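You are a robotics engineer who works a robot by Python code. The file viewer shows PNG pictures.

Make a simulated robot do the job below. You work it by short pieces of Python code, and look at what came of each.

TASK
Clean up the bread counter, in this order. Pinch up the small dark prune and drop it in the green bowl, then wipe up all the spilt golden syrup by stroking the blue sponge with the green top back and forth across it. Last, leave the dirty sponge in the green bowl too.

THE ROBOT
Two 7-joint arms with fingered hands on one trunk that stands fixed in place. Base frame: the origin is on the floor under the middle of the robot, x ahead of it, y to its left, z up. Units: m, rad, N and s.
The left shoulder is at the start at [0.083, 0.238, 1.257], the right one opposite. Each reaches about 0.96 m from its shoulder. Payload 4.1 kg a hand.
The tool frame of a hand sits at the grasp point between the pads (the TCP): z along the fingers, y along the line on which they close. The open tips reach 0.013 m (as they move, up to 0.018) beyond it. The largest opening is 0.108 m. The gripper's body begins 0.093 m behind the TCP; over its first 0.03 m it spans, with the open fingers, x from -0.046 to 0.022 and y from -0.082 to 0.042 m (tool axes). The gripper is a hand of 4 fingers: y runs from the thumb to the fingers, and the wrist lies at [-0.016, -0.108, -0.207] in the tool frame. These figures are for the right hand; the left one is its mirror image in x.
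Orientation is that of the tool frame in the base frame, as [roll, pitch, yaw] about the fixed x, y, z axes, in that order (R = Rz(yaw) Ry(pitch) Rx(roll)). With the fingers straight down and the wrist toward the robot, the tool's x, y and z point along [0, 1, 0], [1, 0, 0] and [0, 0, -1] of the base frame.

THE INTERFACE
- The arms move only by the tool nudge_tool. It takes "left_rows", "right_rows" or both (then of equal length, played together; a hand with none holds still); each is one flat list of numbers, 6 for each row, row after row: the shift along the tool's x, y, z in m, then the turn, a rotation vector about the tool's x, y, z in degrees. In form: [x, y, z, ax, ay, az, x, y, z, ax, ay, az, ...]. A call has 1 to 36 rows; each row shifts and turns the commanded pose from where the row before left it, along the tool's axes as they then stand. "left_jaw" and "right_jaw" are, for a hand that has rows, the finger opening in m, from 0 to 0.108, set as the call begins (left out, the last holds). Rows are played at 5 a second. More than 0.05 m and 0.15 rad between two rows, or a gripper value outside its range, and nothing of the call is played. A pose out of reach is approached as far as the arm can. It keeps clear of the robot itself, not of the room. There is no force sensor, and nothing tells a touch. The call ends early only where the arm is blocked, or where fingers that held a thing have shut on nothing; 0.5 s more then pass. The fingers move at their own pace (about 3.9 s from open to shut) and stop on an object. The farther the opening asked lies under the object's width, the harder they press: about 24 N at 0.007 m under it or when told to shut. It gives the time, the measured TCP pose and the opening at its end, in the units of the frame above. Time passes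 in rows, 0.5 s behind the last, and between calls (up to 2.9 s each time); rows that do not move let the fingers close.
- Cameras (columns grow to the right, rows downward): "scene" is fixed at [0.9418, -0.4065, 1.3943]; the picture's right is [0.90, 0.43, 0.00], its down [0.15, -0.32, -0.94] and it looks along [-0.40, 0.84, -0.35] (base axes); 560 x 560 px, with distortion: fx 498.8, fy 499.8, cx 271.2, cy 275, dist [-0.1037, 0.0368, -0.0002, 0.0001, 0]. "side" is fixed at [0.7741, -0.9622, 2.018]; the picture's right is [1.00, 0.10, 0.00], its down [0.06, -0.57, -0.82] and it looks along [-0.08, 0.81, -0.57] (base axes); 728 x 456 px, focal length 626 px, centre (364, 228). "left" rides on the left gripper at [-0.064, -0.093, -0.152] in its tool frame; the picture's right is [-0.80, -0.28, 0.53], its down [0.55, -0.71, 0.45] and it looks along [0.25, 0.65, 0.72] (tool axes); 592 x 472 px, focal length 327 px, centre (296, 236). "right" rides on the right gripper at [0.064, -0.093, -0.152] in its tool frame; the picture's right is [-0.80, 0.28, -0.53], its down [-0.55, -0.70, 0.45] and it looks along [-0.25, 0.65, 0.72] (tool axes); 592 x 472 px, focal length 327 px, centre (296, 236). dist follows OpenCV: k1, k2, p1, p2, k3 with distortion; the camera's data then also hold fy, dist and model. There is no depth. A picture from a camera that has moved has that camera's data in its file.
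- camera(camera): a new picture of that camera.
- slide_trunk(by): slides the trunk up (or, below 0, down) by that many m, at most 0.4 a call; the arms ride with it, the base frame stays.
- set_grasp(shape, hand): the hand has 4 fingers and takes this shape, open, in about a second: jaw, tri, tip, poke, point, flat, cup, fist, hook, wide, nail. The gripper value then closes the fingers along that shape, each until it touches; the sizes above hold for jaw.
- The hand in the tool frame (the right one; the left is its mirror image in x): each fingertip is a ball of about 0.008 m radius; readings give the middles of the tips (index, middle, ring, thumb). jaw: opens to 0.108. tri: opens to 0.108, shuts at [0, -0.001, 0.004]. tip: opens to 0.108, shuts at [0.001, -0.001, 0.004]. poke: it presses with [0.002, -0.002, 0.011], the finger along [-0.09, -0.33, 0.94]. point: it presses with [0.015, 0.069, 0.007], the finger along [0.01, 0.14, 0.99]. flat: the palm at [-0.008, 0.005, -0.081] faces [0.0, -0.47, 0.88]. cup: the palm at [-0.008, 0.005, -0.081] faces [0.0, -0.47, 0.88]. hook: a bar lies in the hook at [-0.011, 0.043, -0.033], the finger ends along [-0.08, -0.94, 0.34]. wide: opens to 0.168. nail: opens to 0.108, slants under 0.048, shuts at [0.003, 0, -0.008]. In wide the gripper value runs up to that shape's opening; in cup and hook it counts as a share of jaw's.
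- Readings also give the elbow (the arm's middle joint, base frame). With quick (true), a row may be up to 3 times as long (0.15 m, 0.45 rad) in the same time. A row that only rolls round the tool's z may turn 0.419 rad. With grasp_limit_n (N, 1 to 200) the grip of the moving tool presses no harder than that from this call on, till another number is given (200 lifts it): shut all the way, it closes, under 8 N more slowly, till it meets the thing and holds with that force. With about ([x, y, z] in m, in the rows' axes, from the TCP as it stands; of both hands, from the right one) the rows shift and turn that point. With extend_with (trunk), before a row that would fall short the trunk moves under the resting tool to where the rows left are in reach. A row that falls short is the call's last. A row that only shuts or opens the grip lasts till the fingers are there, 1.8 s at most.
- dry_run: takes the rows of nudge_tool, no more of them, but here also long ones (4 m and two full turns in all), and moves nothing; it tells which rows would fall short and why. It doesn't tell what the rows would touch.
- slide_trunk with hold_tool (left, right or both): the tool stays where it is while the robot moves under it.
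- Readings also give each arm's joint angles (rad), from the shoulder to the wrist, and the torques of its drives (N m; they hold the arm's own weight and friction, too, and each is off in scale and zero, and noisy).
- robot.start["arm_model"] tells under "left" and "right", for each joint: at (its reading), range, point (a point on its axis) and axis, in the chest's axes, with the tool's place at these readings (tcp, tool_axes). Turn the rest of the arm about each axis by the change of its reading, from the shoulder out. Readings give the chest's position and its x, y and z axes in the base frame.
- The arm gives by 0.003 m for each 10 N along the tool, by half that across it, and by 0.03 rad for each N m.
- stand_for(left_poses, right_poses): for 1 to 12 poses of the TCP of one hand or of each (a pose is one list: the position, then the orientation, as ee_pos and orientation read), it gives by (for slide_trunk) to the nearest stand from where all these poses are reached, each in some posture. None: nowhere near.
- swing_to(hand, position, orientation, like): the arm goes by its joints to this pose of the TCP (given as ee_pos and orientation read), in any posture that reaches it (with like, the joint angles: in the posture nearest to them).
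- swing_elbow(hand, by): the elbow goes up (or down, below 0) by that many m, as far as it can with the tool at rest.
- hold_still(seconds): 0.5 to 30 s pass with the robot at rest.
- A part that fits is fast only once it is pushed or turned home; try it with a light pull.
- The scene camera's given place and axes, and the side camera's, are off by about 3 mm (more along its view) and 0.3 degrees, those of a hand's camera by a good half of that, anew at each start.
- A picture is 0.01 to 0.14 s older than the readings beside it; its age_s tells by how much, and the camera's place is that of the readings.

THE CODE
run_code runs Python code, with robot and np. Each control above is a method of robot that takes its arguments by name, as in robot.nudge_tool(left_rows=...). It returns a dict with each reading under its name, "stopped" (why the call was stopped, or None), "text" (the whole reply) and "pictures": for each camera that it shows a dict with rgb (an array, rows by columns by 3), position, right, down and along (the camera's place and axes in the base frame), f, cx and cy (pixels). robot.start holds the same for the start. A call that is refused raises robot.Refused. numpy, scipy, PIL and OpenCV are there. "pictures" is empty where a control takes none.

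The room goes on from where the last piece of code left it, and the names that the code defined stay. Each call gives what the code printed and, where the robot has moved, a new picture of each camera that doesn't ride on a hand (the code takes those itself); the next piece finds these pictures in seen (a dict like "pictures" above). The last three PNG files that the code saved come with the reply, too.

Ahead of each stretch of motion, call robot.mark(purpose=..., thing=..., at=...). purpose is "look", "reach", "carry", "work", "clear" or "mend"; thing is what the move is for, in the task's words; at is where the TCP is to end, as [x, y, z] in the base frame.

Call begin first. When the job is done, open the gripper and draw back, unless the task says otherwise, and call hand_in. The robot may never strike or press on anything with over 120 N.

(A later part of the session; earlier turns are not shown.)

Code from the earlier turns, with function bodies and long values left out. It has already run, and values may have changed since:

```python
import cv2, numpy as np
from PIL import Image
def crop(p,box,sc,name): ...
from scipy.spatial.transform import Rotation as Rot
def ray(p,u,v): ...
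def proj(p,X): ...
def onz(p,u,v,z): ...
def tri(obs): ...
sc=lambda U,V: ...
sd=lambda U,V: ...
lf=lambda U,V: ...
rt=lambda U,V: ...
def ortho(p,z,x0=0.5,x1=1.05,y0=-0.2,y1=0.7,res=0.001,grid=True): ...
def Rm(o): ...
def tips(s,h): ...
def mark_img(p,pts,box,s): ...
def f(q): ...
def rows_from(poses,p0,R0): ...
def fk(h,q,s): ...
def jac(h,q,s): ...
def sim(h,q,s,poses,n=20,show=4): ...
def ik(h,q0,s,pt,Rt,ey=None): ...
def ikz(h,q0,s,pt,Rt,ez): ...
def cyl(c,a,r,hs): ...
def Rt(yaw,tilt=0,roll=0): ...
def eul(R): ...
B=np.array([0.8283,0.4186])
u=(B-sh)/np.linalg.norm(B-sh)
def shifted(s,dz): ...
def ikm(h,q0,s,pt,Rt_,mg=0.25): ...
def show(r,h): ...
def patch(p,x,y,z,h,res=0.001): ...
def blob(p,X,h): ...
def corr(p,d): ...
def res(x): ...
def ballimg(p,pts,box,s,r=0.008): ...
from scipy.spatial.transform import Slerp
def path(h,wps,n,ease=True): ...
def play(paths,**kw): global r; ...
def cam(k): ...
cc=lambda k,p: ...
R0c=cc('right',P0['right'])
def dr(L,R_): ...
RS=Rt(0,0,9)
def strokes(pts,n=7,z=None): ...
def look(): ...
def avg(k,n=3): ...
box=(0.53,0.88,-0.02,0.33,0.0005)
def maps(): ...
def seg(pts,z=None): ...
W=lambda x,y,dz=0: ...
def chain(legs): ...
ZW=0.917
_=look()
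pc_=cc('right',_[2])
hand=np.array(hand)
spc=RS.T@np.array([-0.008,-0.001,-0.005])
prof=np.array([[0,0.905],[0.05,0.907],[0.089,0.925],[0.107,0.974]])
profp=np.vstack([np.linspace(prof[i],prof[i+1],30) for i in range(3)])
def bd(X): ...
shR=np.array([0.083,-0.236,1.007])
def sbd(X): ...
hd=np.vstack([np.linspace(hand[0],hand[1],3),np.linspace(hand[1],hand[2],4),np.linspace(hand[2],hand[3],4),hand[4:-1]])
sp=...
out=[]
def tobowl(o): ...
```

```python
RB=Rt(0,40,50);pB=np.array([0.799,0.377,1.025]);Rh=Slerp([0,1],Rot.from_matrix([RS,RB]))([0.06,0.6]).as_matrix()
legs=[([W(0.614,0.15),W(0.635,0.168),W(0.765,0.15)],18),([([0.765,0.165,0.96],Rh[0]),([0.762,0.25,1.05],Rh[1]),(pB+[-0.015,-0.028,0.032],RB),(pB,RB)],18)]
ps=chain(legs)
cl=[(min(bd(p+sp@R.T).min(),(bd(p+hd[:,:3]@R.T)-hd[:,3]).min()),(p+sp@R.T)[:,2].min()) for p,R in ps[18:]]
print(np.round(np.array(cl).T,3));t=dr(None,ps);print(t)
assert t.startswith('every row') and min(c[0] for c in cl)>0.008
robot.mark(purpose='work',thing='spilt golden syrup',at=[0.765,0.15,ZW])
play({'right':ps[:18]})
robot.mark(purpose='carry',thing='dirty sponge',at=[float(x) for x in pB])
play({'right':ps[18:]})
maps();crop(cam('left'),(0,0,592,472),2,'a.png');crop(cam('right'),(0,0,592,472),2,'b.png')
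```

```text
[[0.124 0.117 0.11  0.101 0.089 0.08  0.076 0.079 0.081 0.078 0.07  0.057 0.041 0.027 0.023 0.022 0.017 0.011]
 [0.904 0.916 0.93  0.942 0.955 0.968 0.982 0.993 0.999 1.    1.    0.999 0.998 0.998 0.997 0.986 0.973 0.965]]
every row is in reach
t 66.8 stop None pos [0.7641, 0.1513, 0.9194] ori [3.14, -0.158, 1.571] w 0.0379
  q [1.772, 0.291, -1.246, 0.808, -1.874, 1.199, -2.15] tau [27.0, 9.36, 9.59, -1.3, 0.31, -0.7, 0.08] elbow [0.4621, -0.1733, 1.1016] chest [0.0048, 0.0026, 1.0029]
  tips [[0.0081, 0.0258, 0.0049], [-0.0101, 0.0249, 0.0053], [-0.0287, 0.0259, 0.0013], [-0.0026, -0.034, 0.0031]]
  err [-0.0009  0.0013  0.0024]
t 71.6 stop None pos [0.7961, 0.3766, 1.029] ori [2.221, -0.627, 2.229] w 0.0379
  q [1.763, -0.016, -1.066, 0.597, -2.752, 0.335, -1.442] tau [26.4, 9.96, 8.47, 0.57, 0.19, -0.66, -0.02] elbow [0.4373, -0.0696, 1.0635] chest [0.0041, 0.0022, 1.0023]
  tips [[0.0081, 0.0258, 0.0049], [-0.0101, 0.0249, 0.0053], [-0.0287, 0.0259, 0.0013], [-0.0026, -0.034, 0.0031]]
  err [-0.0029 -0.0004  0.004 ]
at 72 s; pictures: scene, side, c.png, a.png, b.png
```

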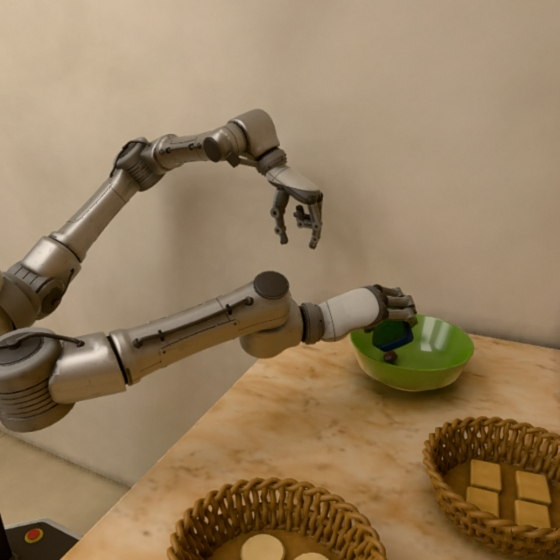

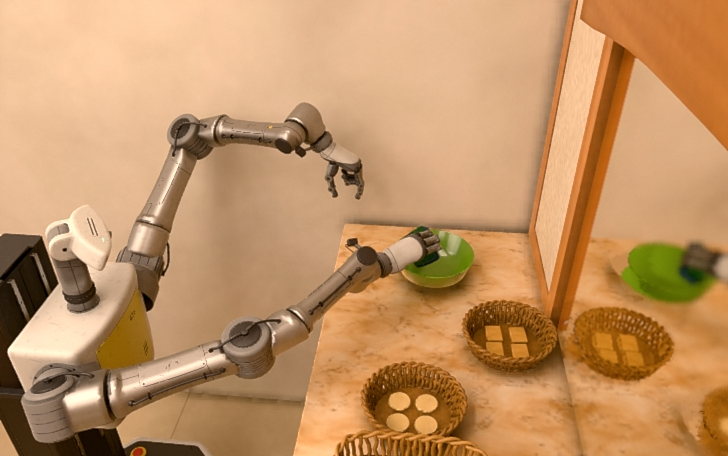

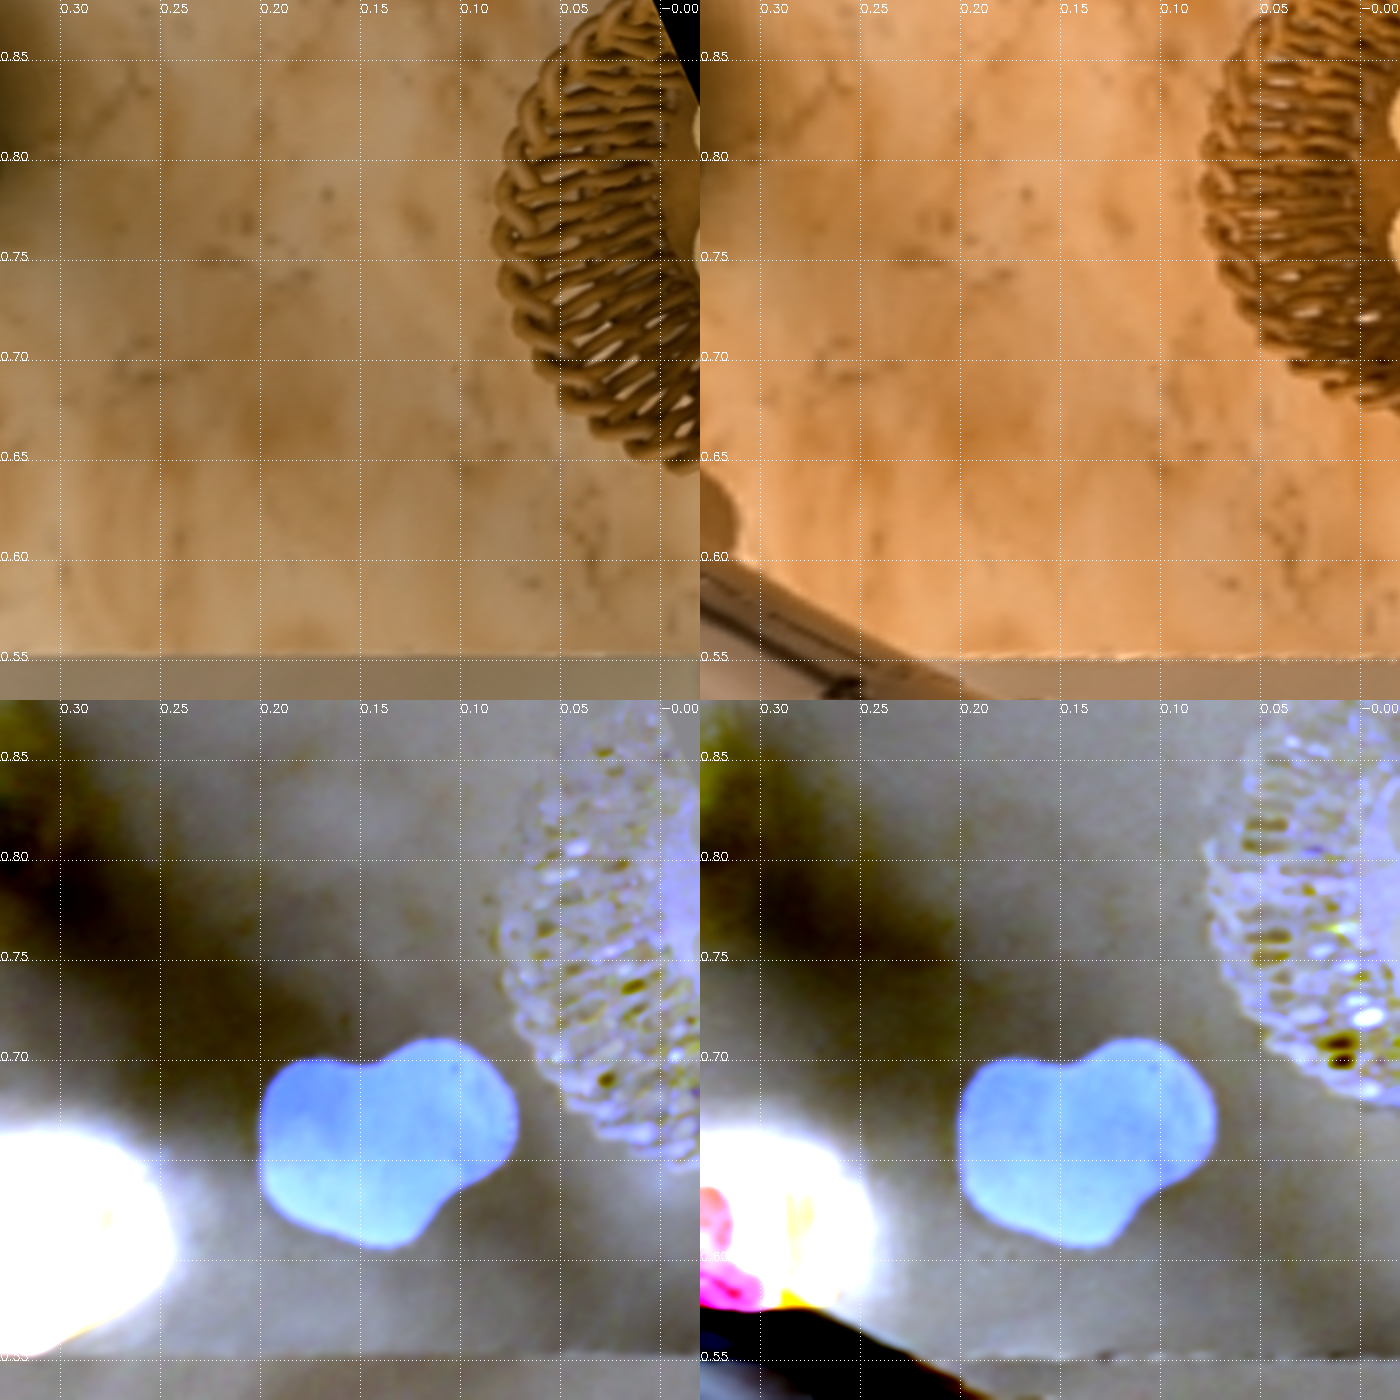

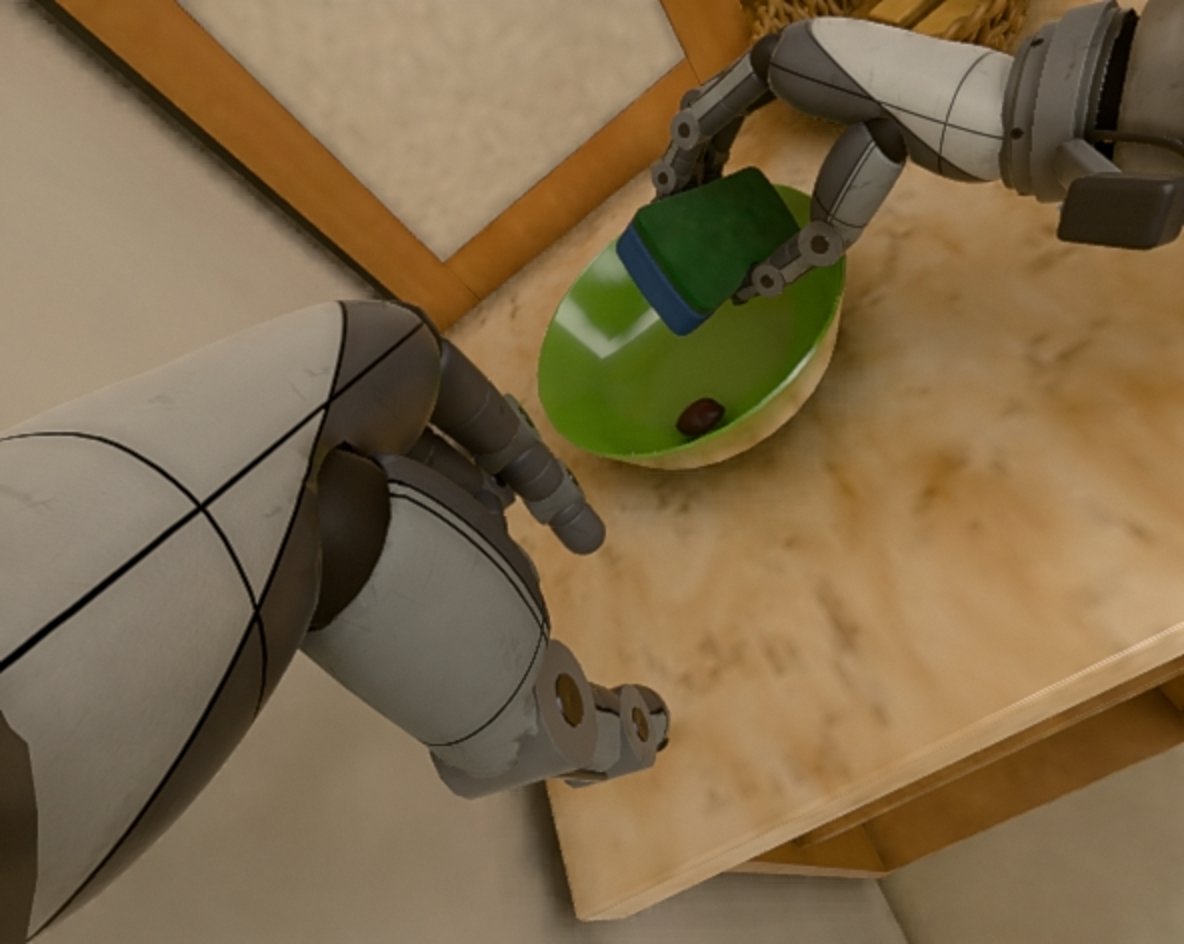

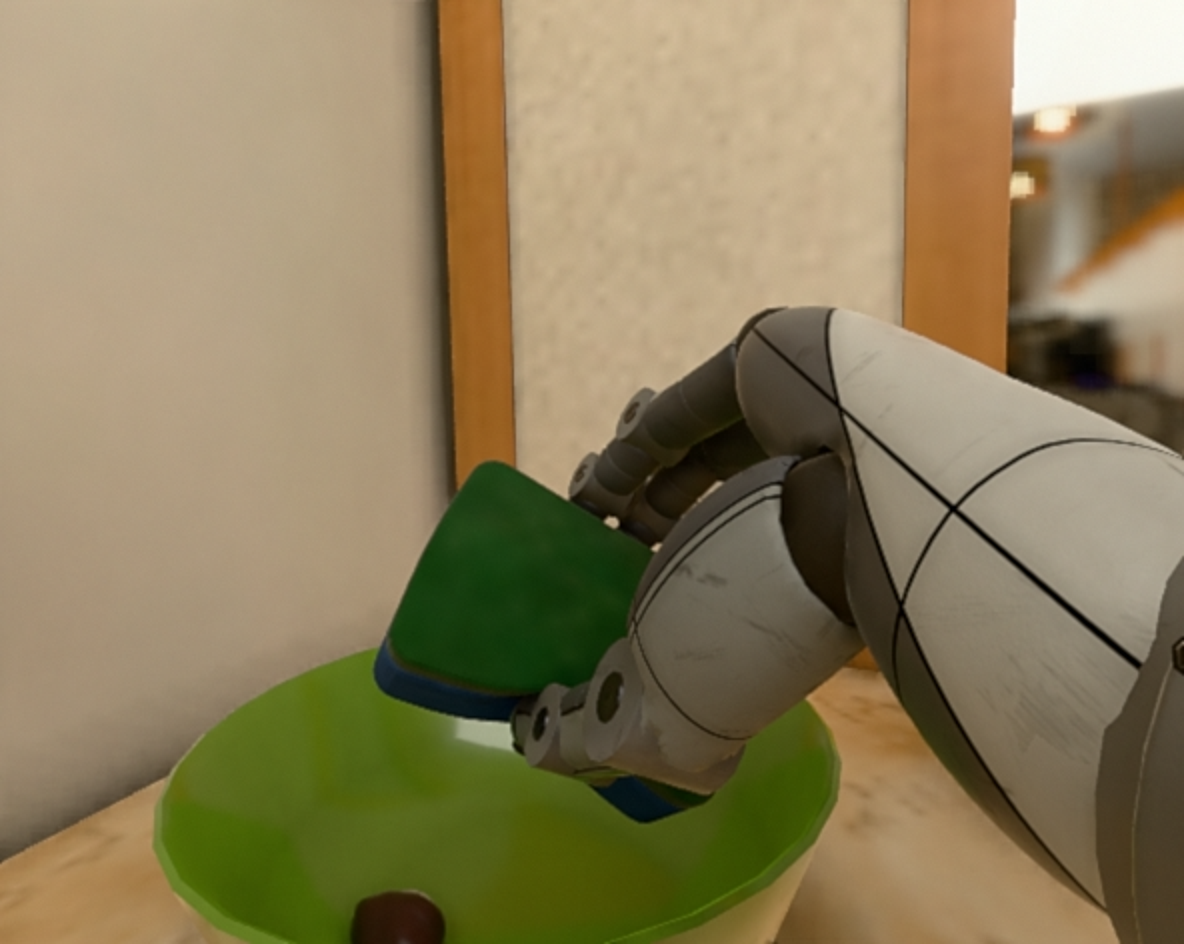

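```python
pB2=pB+[0.002,0,-0.005]
robot.mark(purpose='clear',thing='dirty sponge',at=[float(x) for x in pB2])
play({'right':path('right',[(pB2,RB)],2,False)+[(pB2,RB)]*7},right_jaw=0.084)
crop(cam('left'),(0,0,592,472),2,'a.png');crop(cam('right'),(0,0,592,472),2,'b.png')
```

```text
t 73.4 stop None pos [0.7999, 0.3766, 1.0242] ori [2.221, -0.627, 2.229] w 0.0853
  q [1.759, -0.023, -1.066, 0.579, -2.759, 0.321, -1.442] tau [26.23, 9.47, 8.37, 0.93, 0.12, -0.58, 0.01] elbow [0.4388, -0.0663, 1.0596] chest [0.004, 0.0023, 1.0023]
  tips [[0.0096, 0.0501, 0.0033], [-0.0098, 0.0498, 0.0043], [-0.0282, 0.0501, -0.0001], [-0.0059, -0.05, 0.0035]]
  err [-0.0011 -0.0004  0.0042]
at 73 s; pictures: scene, side, a.png, b.png
```

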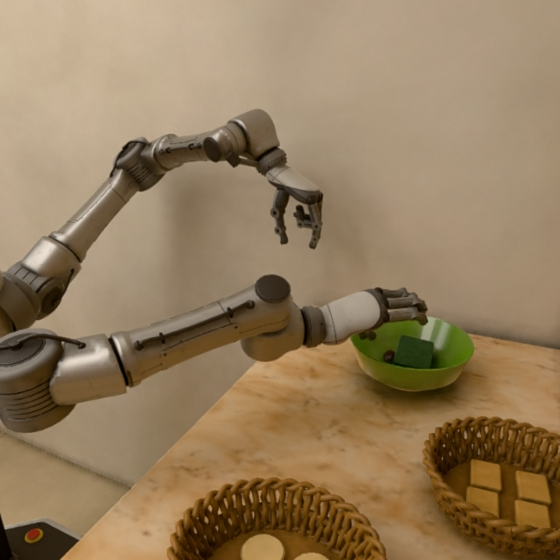

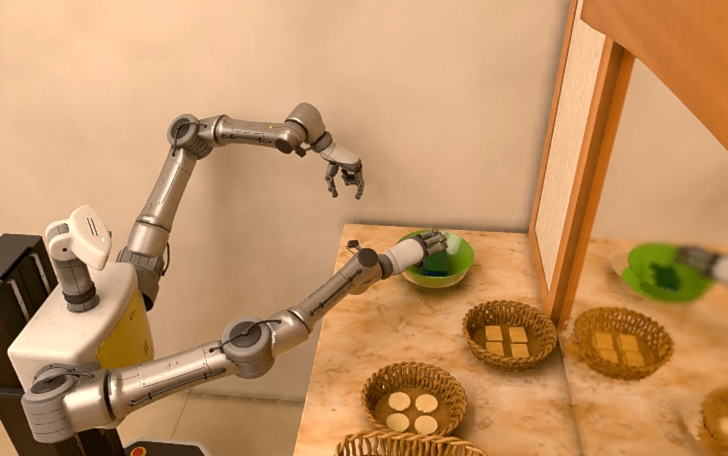

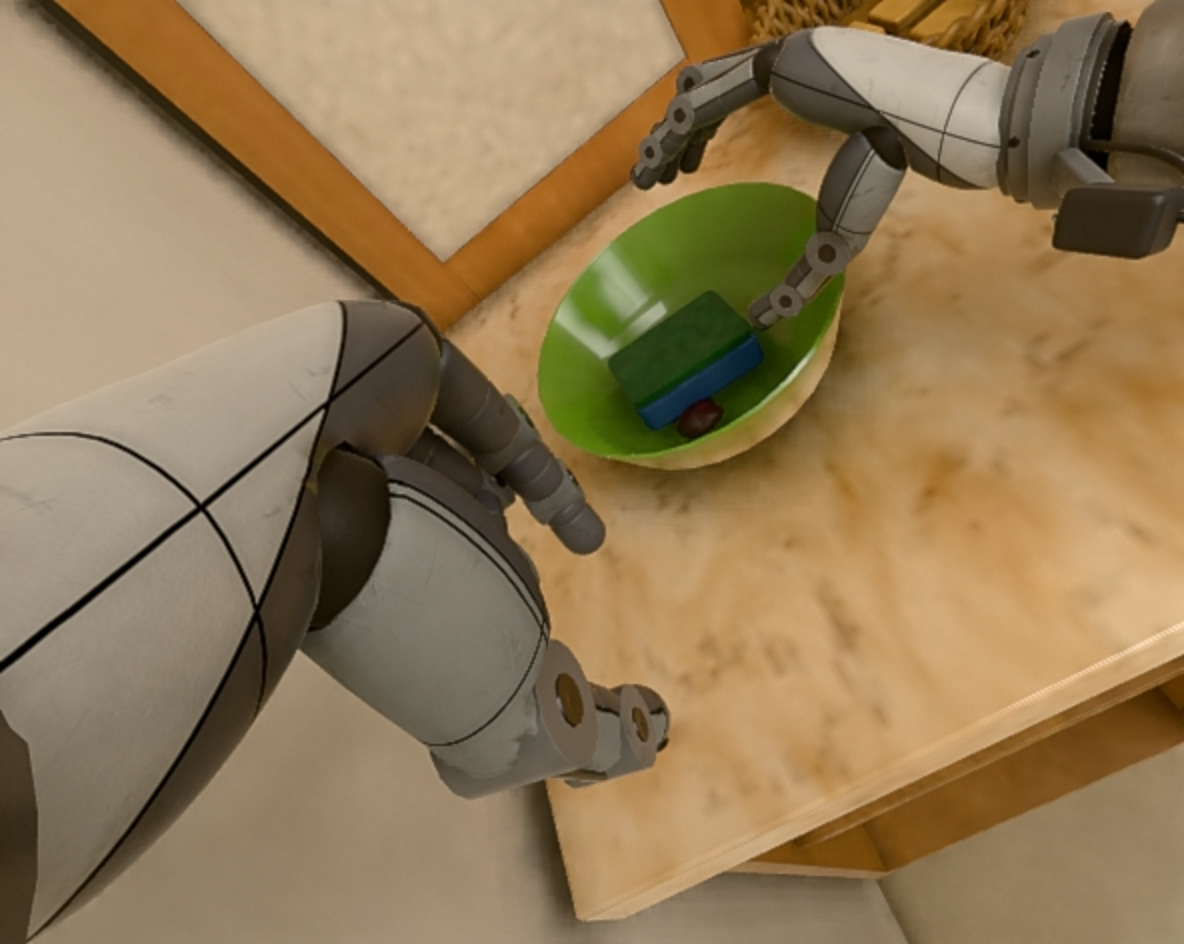

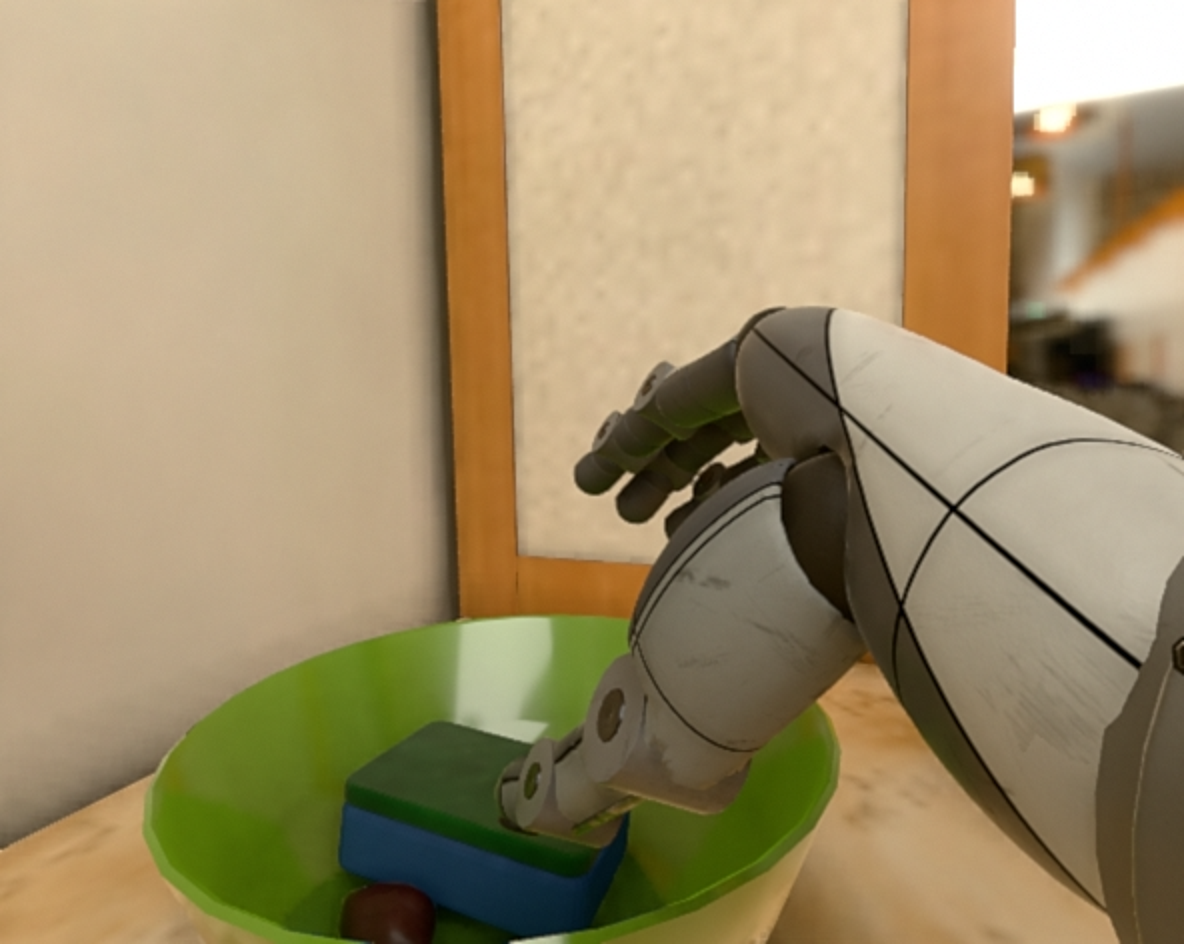

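```python
end=[0.60,0.07,1.12];RE=Rt(0,5,5)
ps=path('right',[(pB2+[-0.02,-0.03,0.04],RB),(end,RE)],17)
t=dr(None,ps);print(t);assert t.startswith('every row')
robot.mark(purpose='clear',thing='dirty sponge',at=end)
play({'right':ps},right_jaw=0.108)
pe=avg('right');crop(pe,(0,0,592,472),2,'a.png')
Image.fromarray(np.hstack([ortho(R0c,0.899,*box)[:700,:700],ortho(pe,0.899,*box)[:700,:700]])).save('b.png');maps()
```

```text
every row is in reach
t 77.4 stop None pos [0.5989, 0.0685, 1.121] ori [3.049, -0.088, 1.578] w 0.1046
  q [2.072, 0.681, -1.199, 1.415, -1.71, 1.546, -1.908] tau [21.79, 6.44, 10.56, -4.54, -0.04, -0.4, 0.0] elbow [0.4036, -0.2862, 1.247] chest [0.0038, 0.0024, 1.003]
  tips [[0.0091, 0.0617, 0.0042], [-0.0093, 0.0623, 0.0043], [-0.0283, 0.063, -0.0005], [-0.007, -0.0616, 0.0024]]
  err [-0.0011 -0.0015  0.001 ]
at 77 s; pictures: scene, side, a.png, b.png, c.png
```

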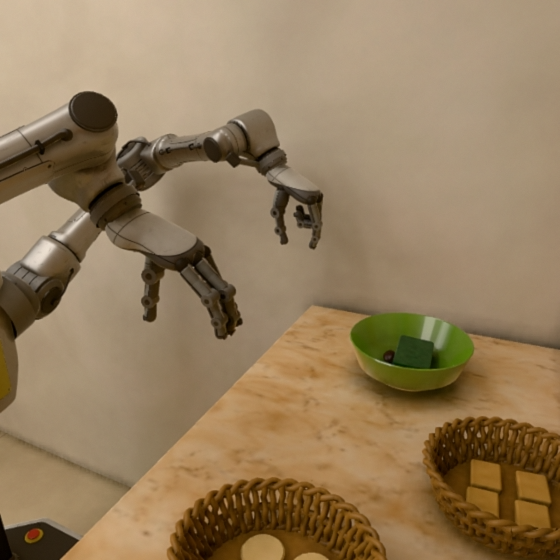

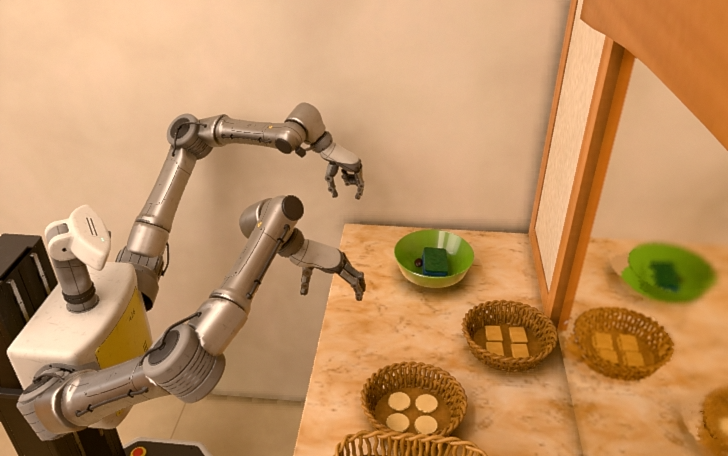

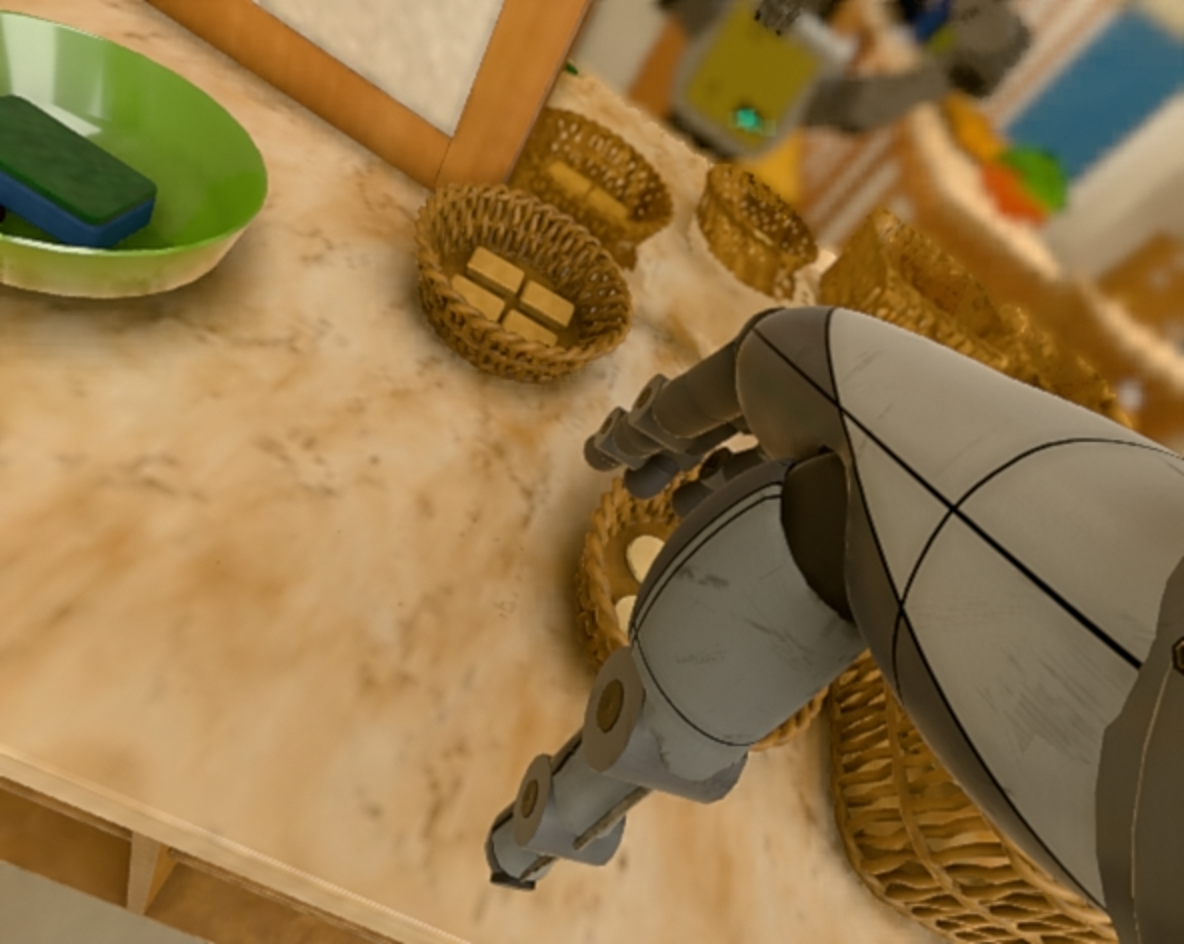

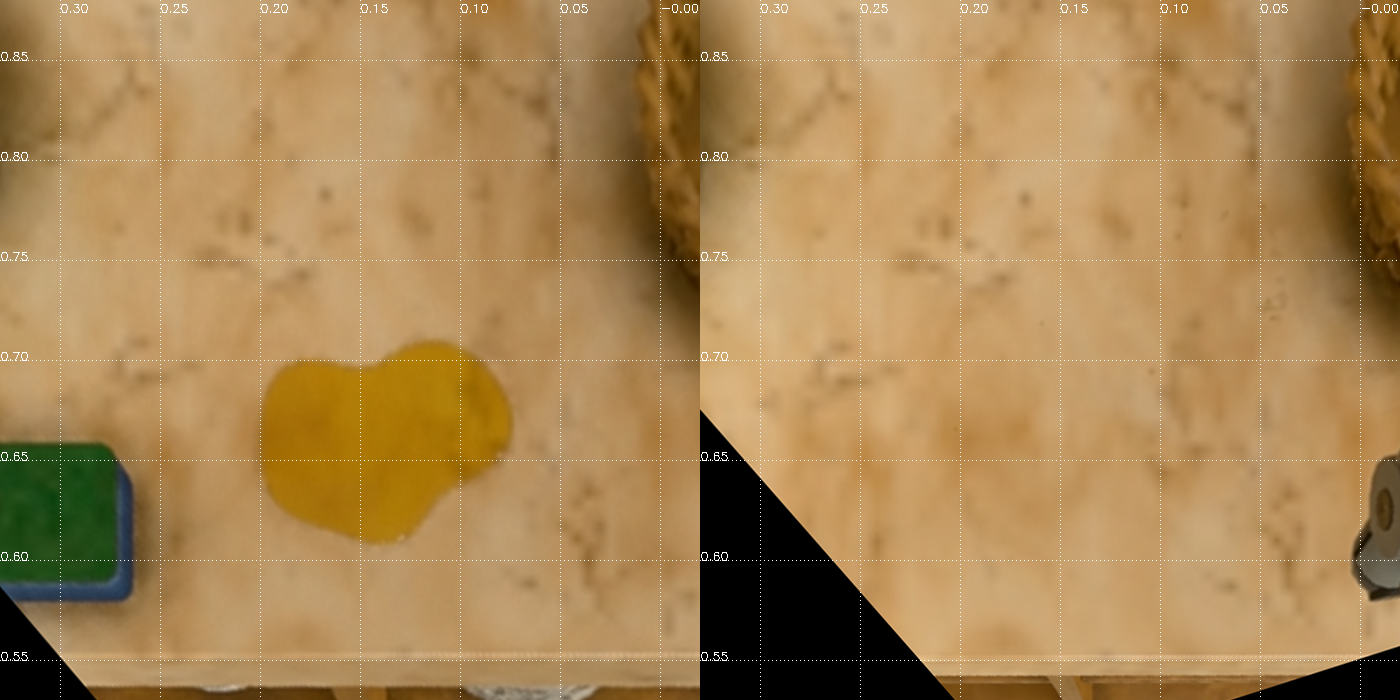

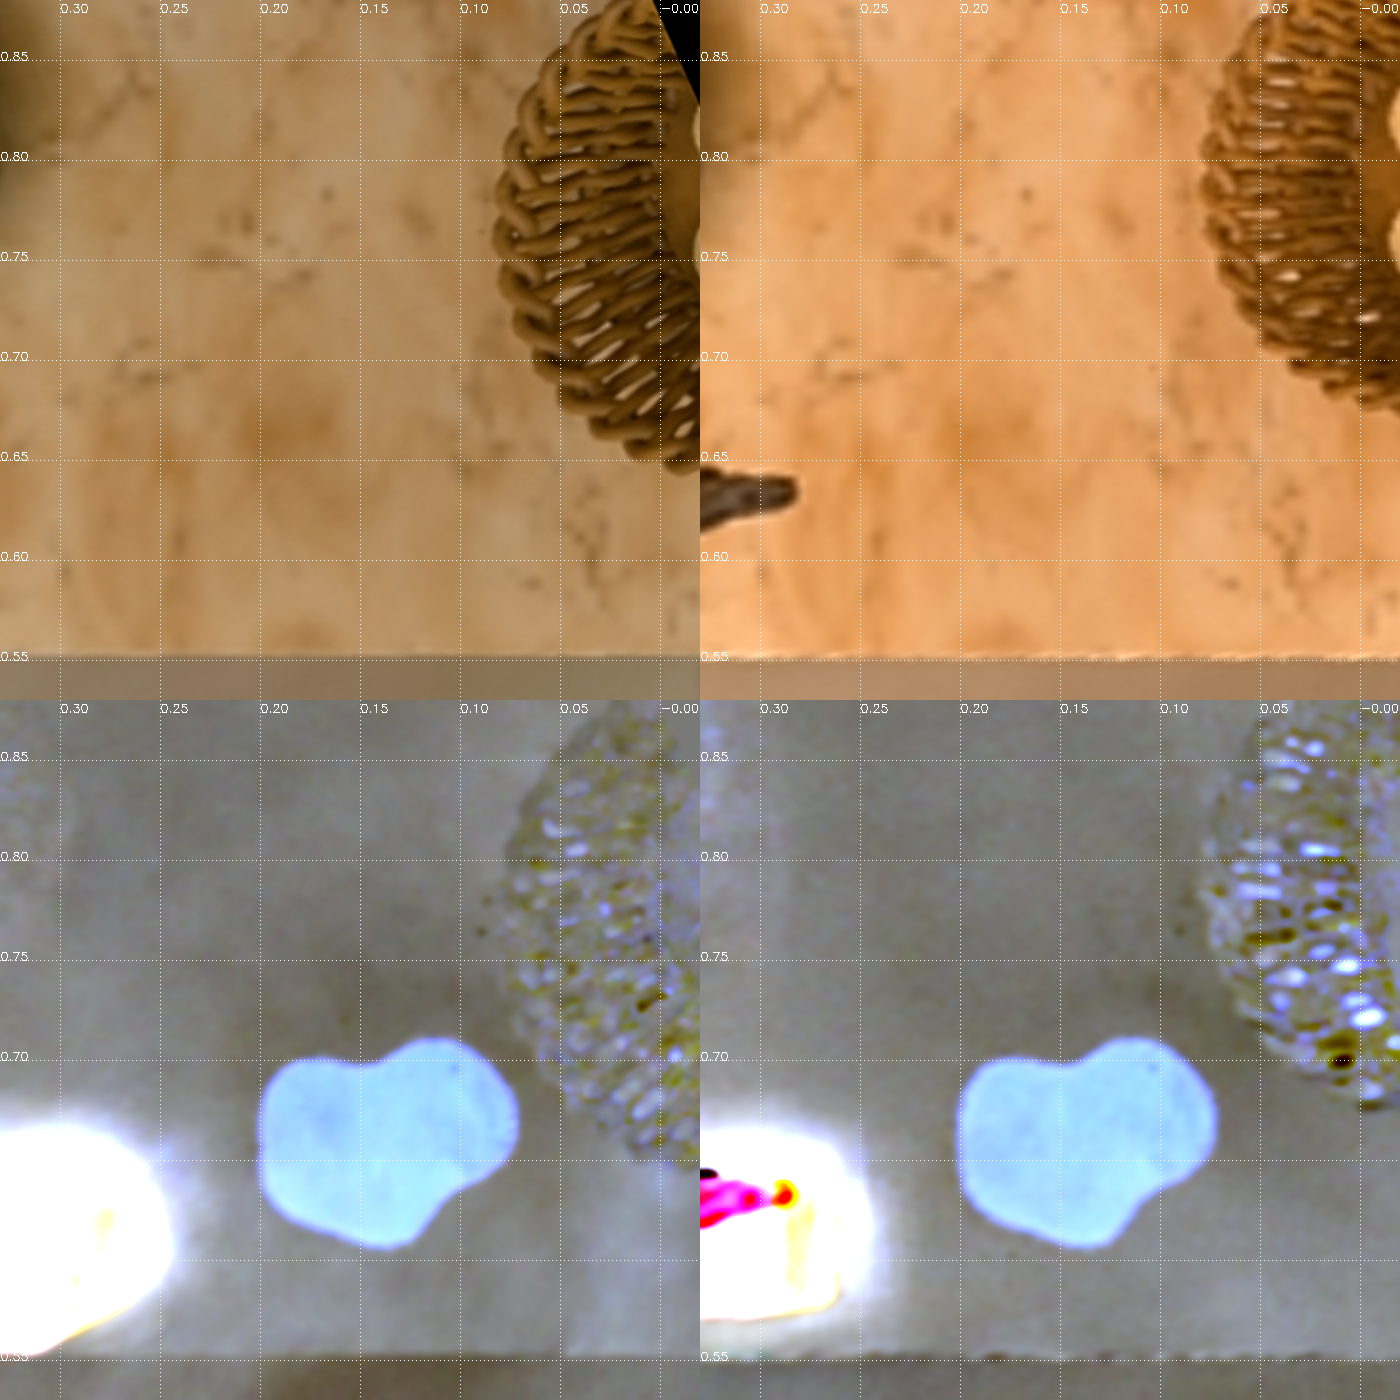

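Request:
hand_in()

```text
Handed in.
```

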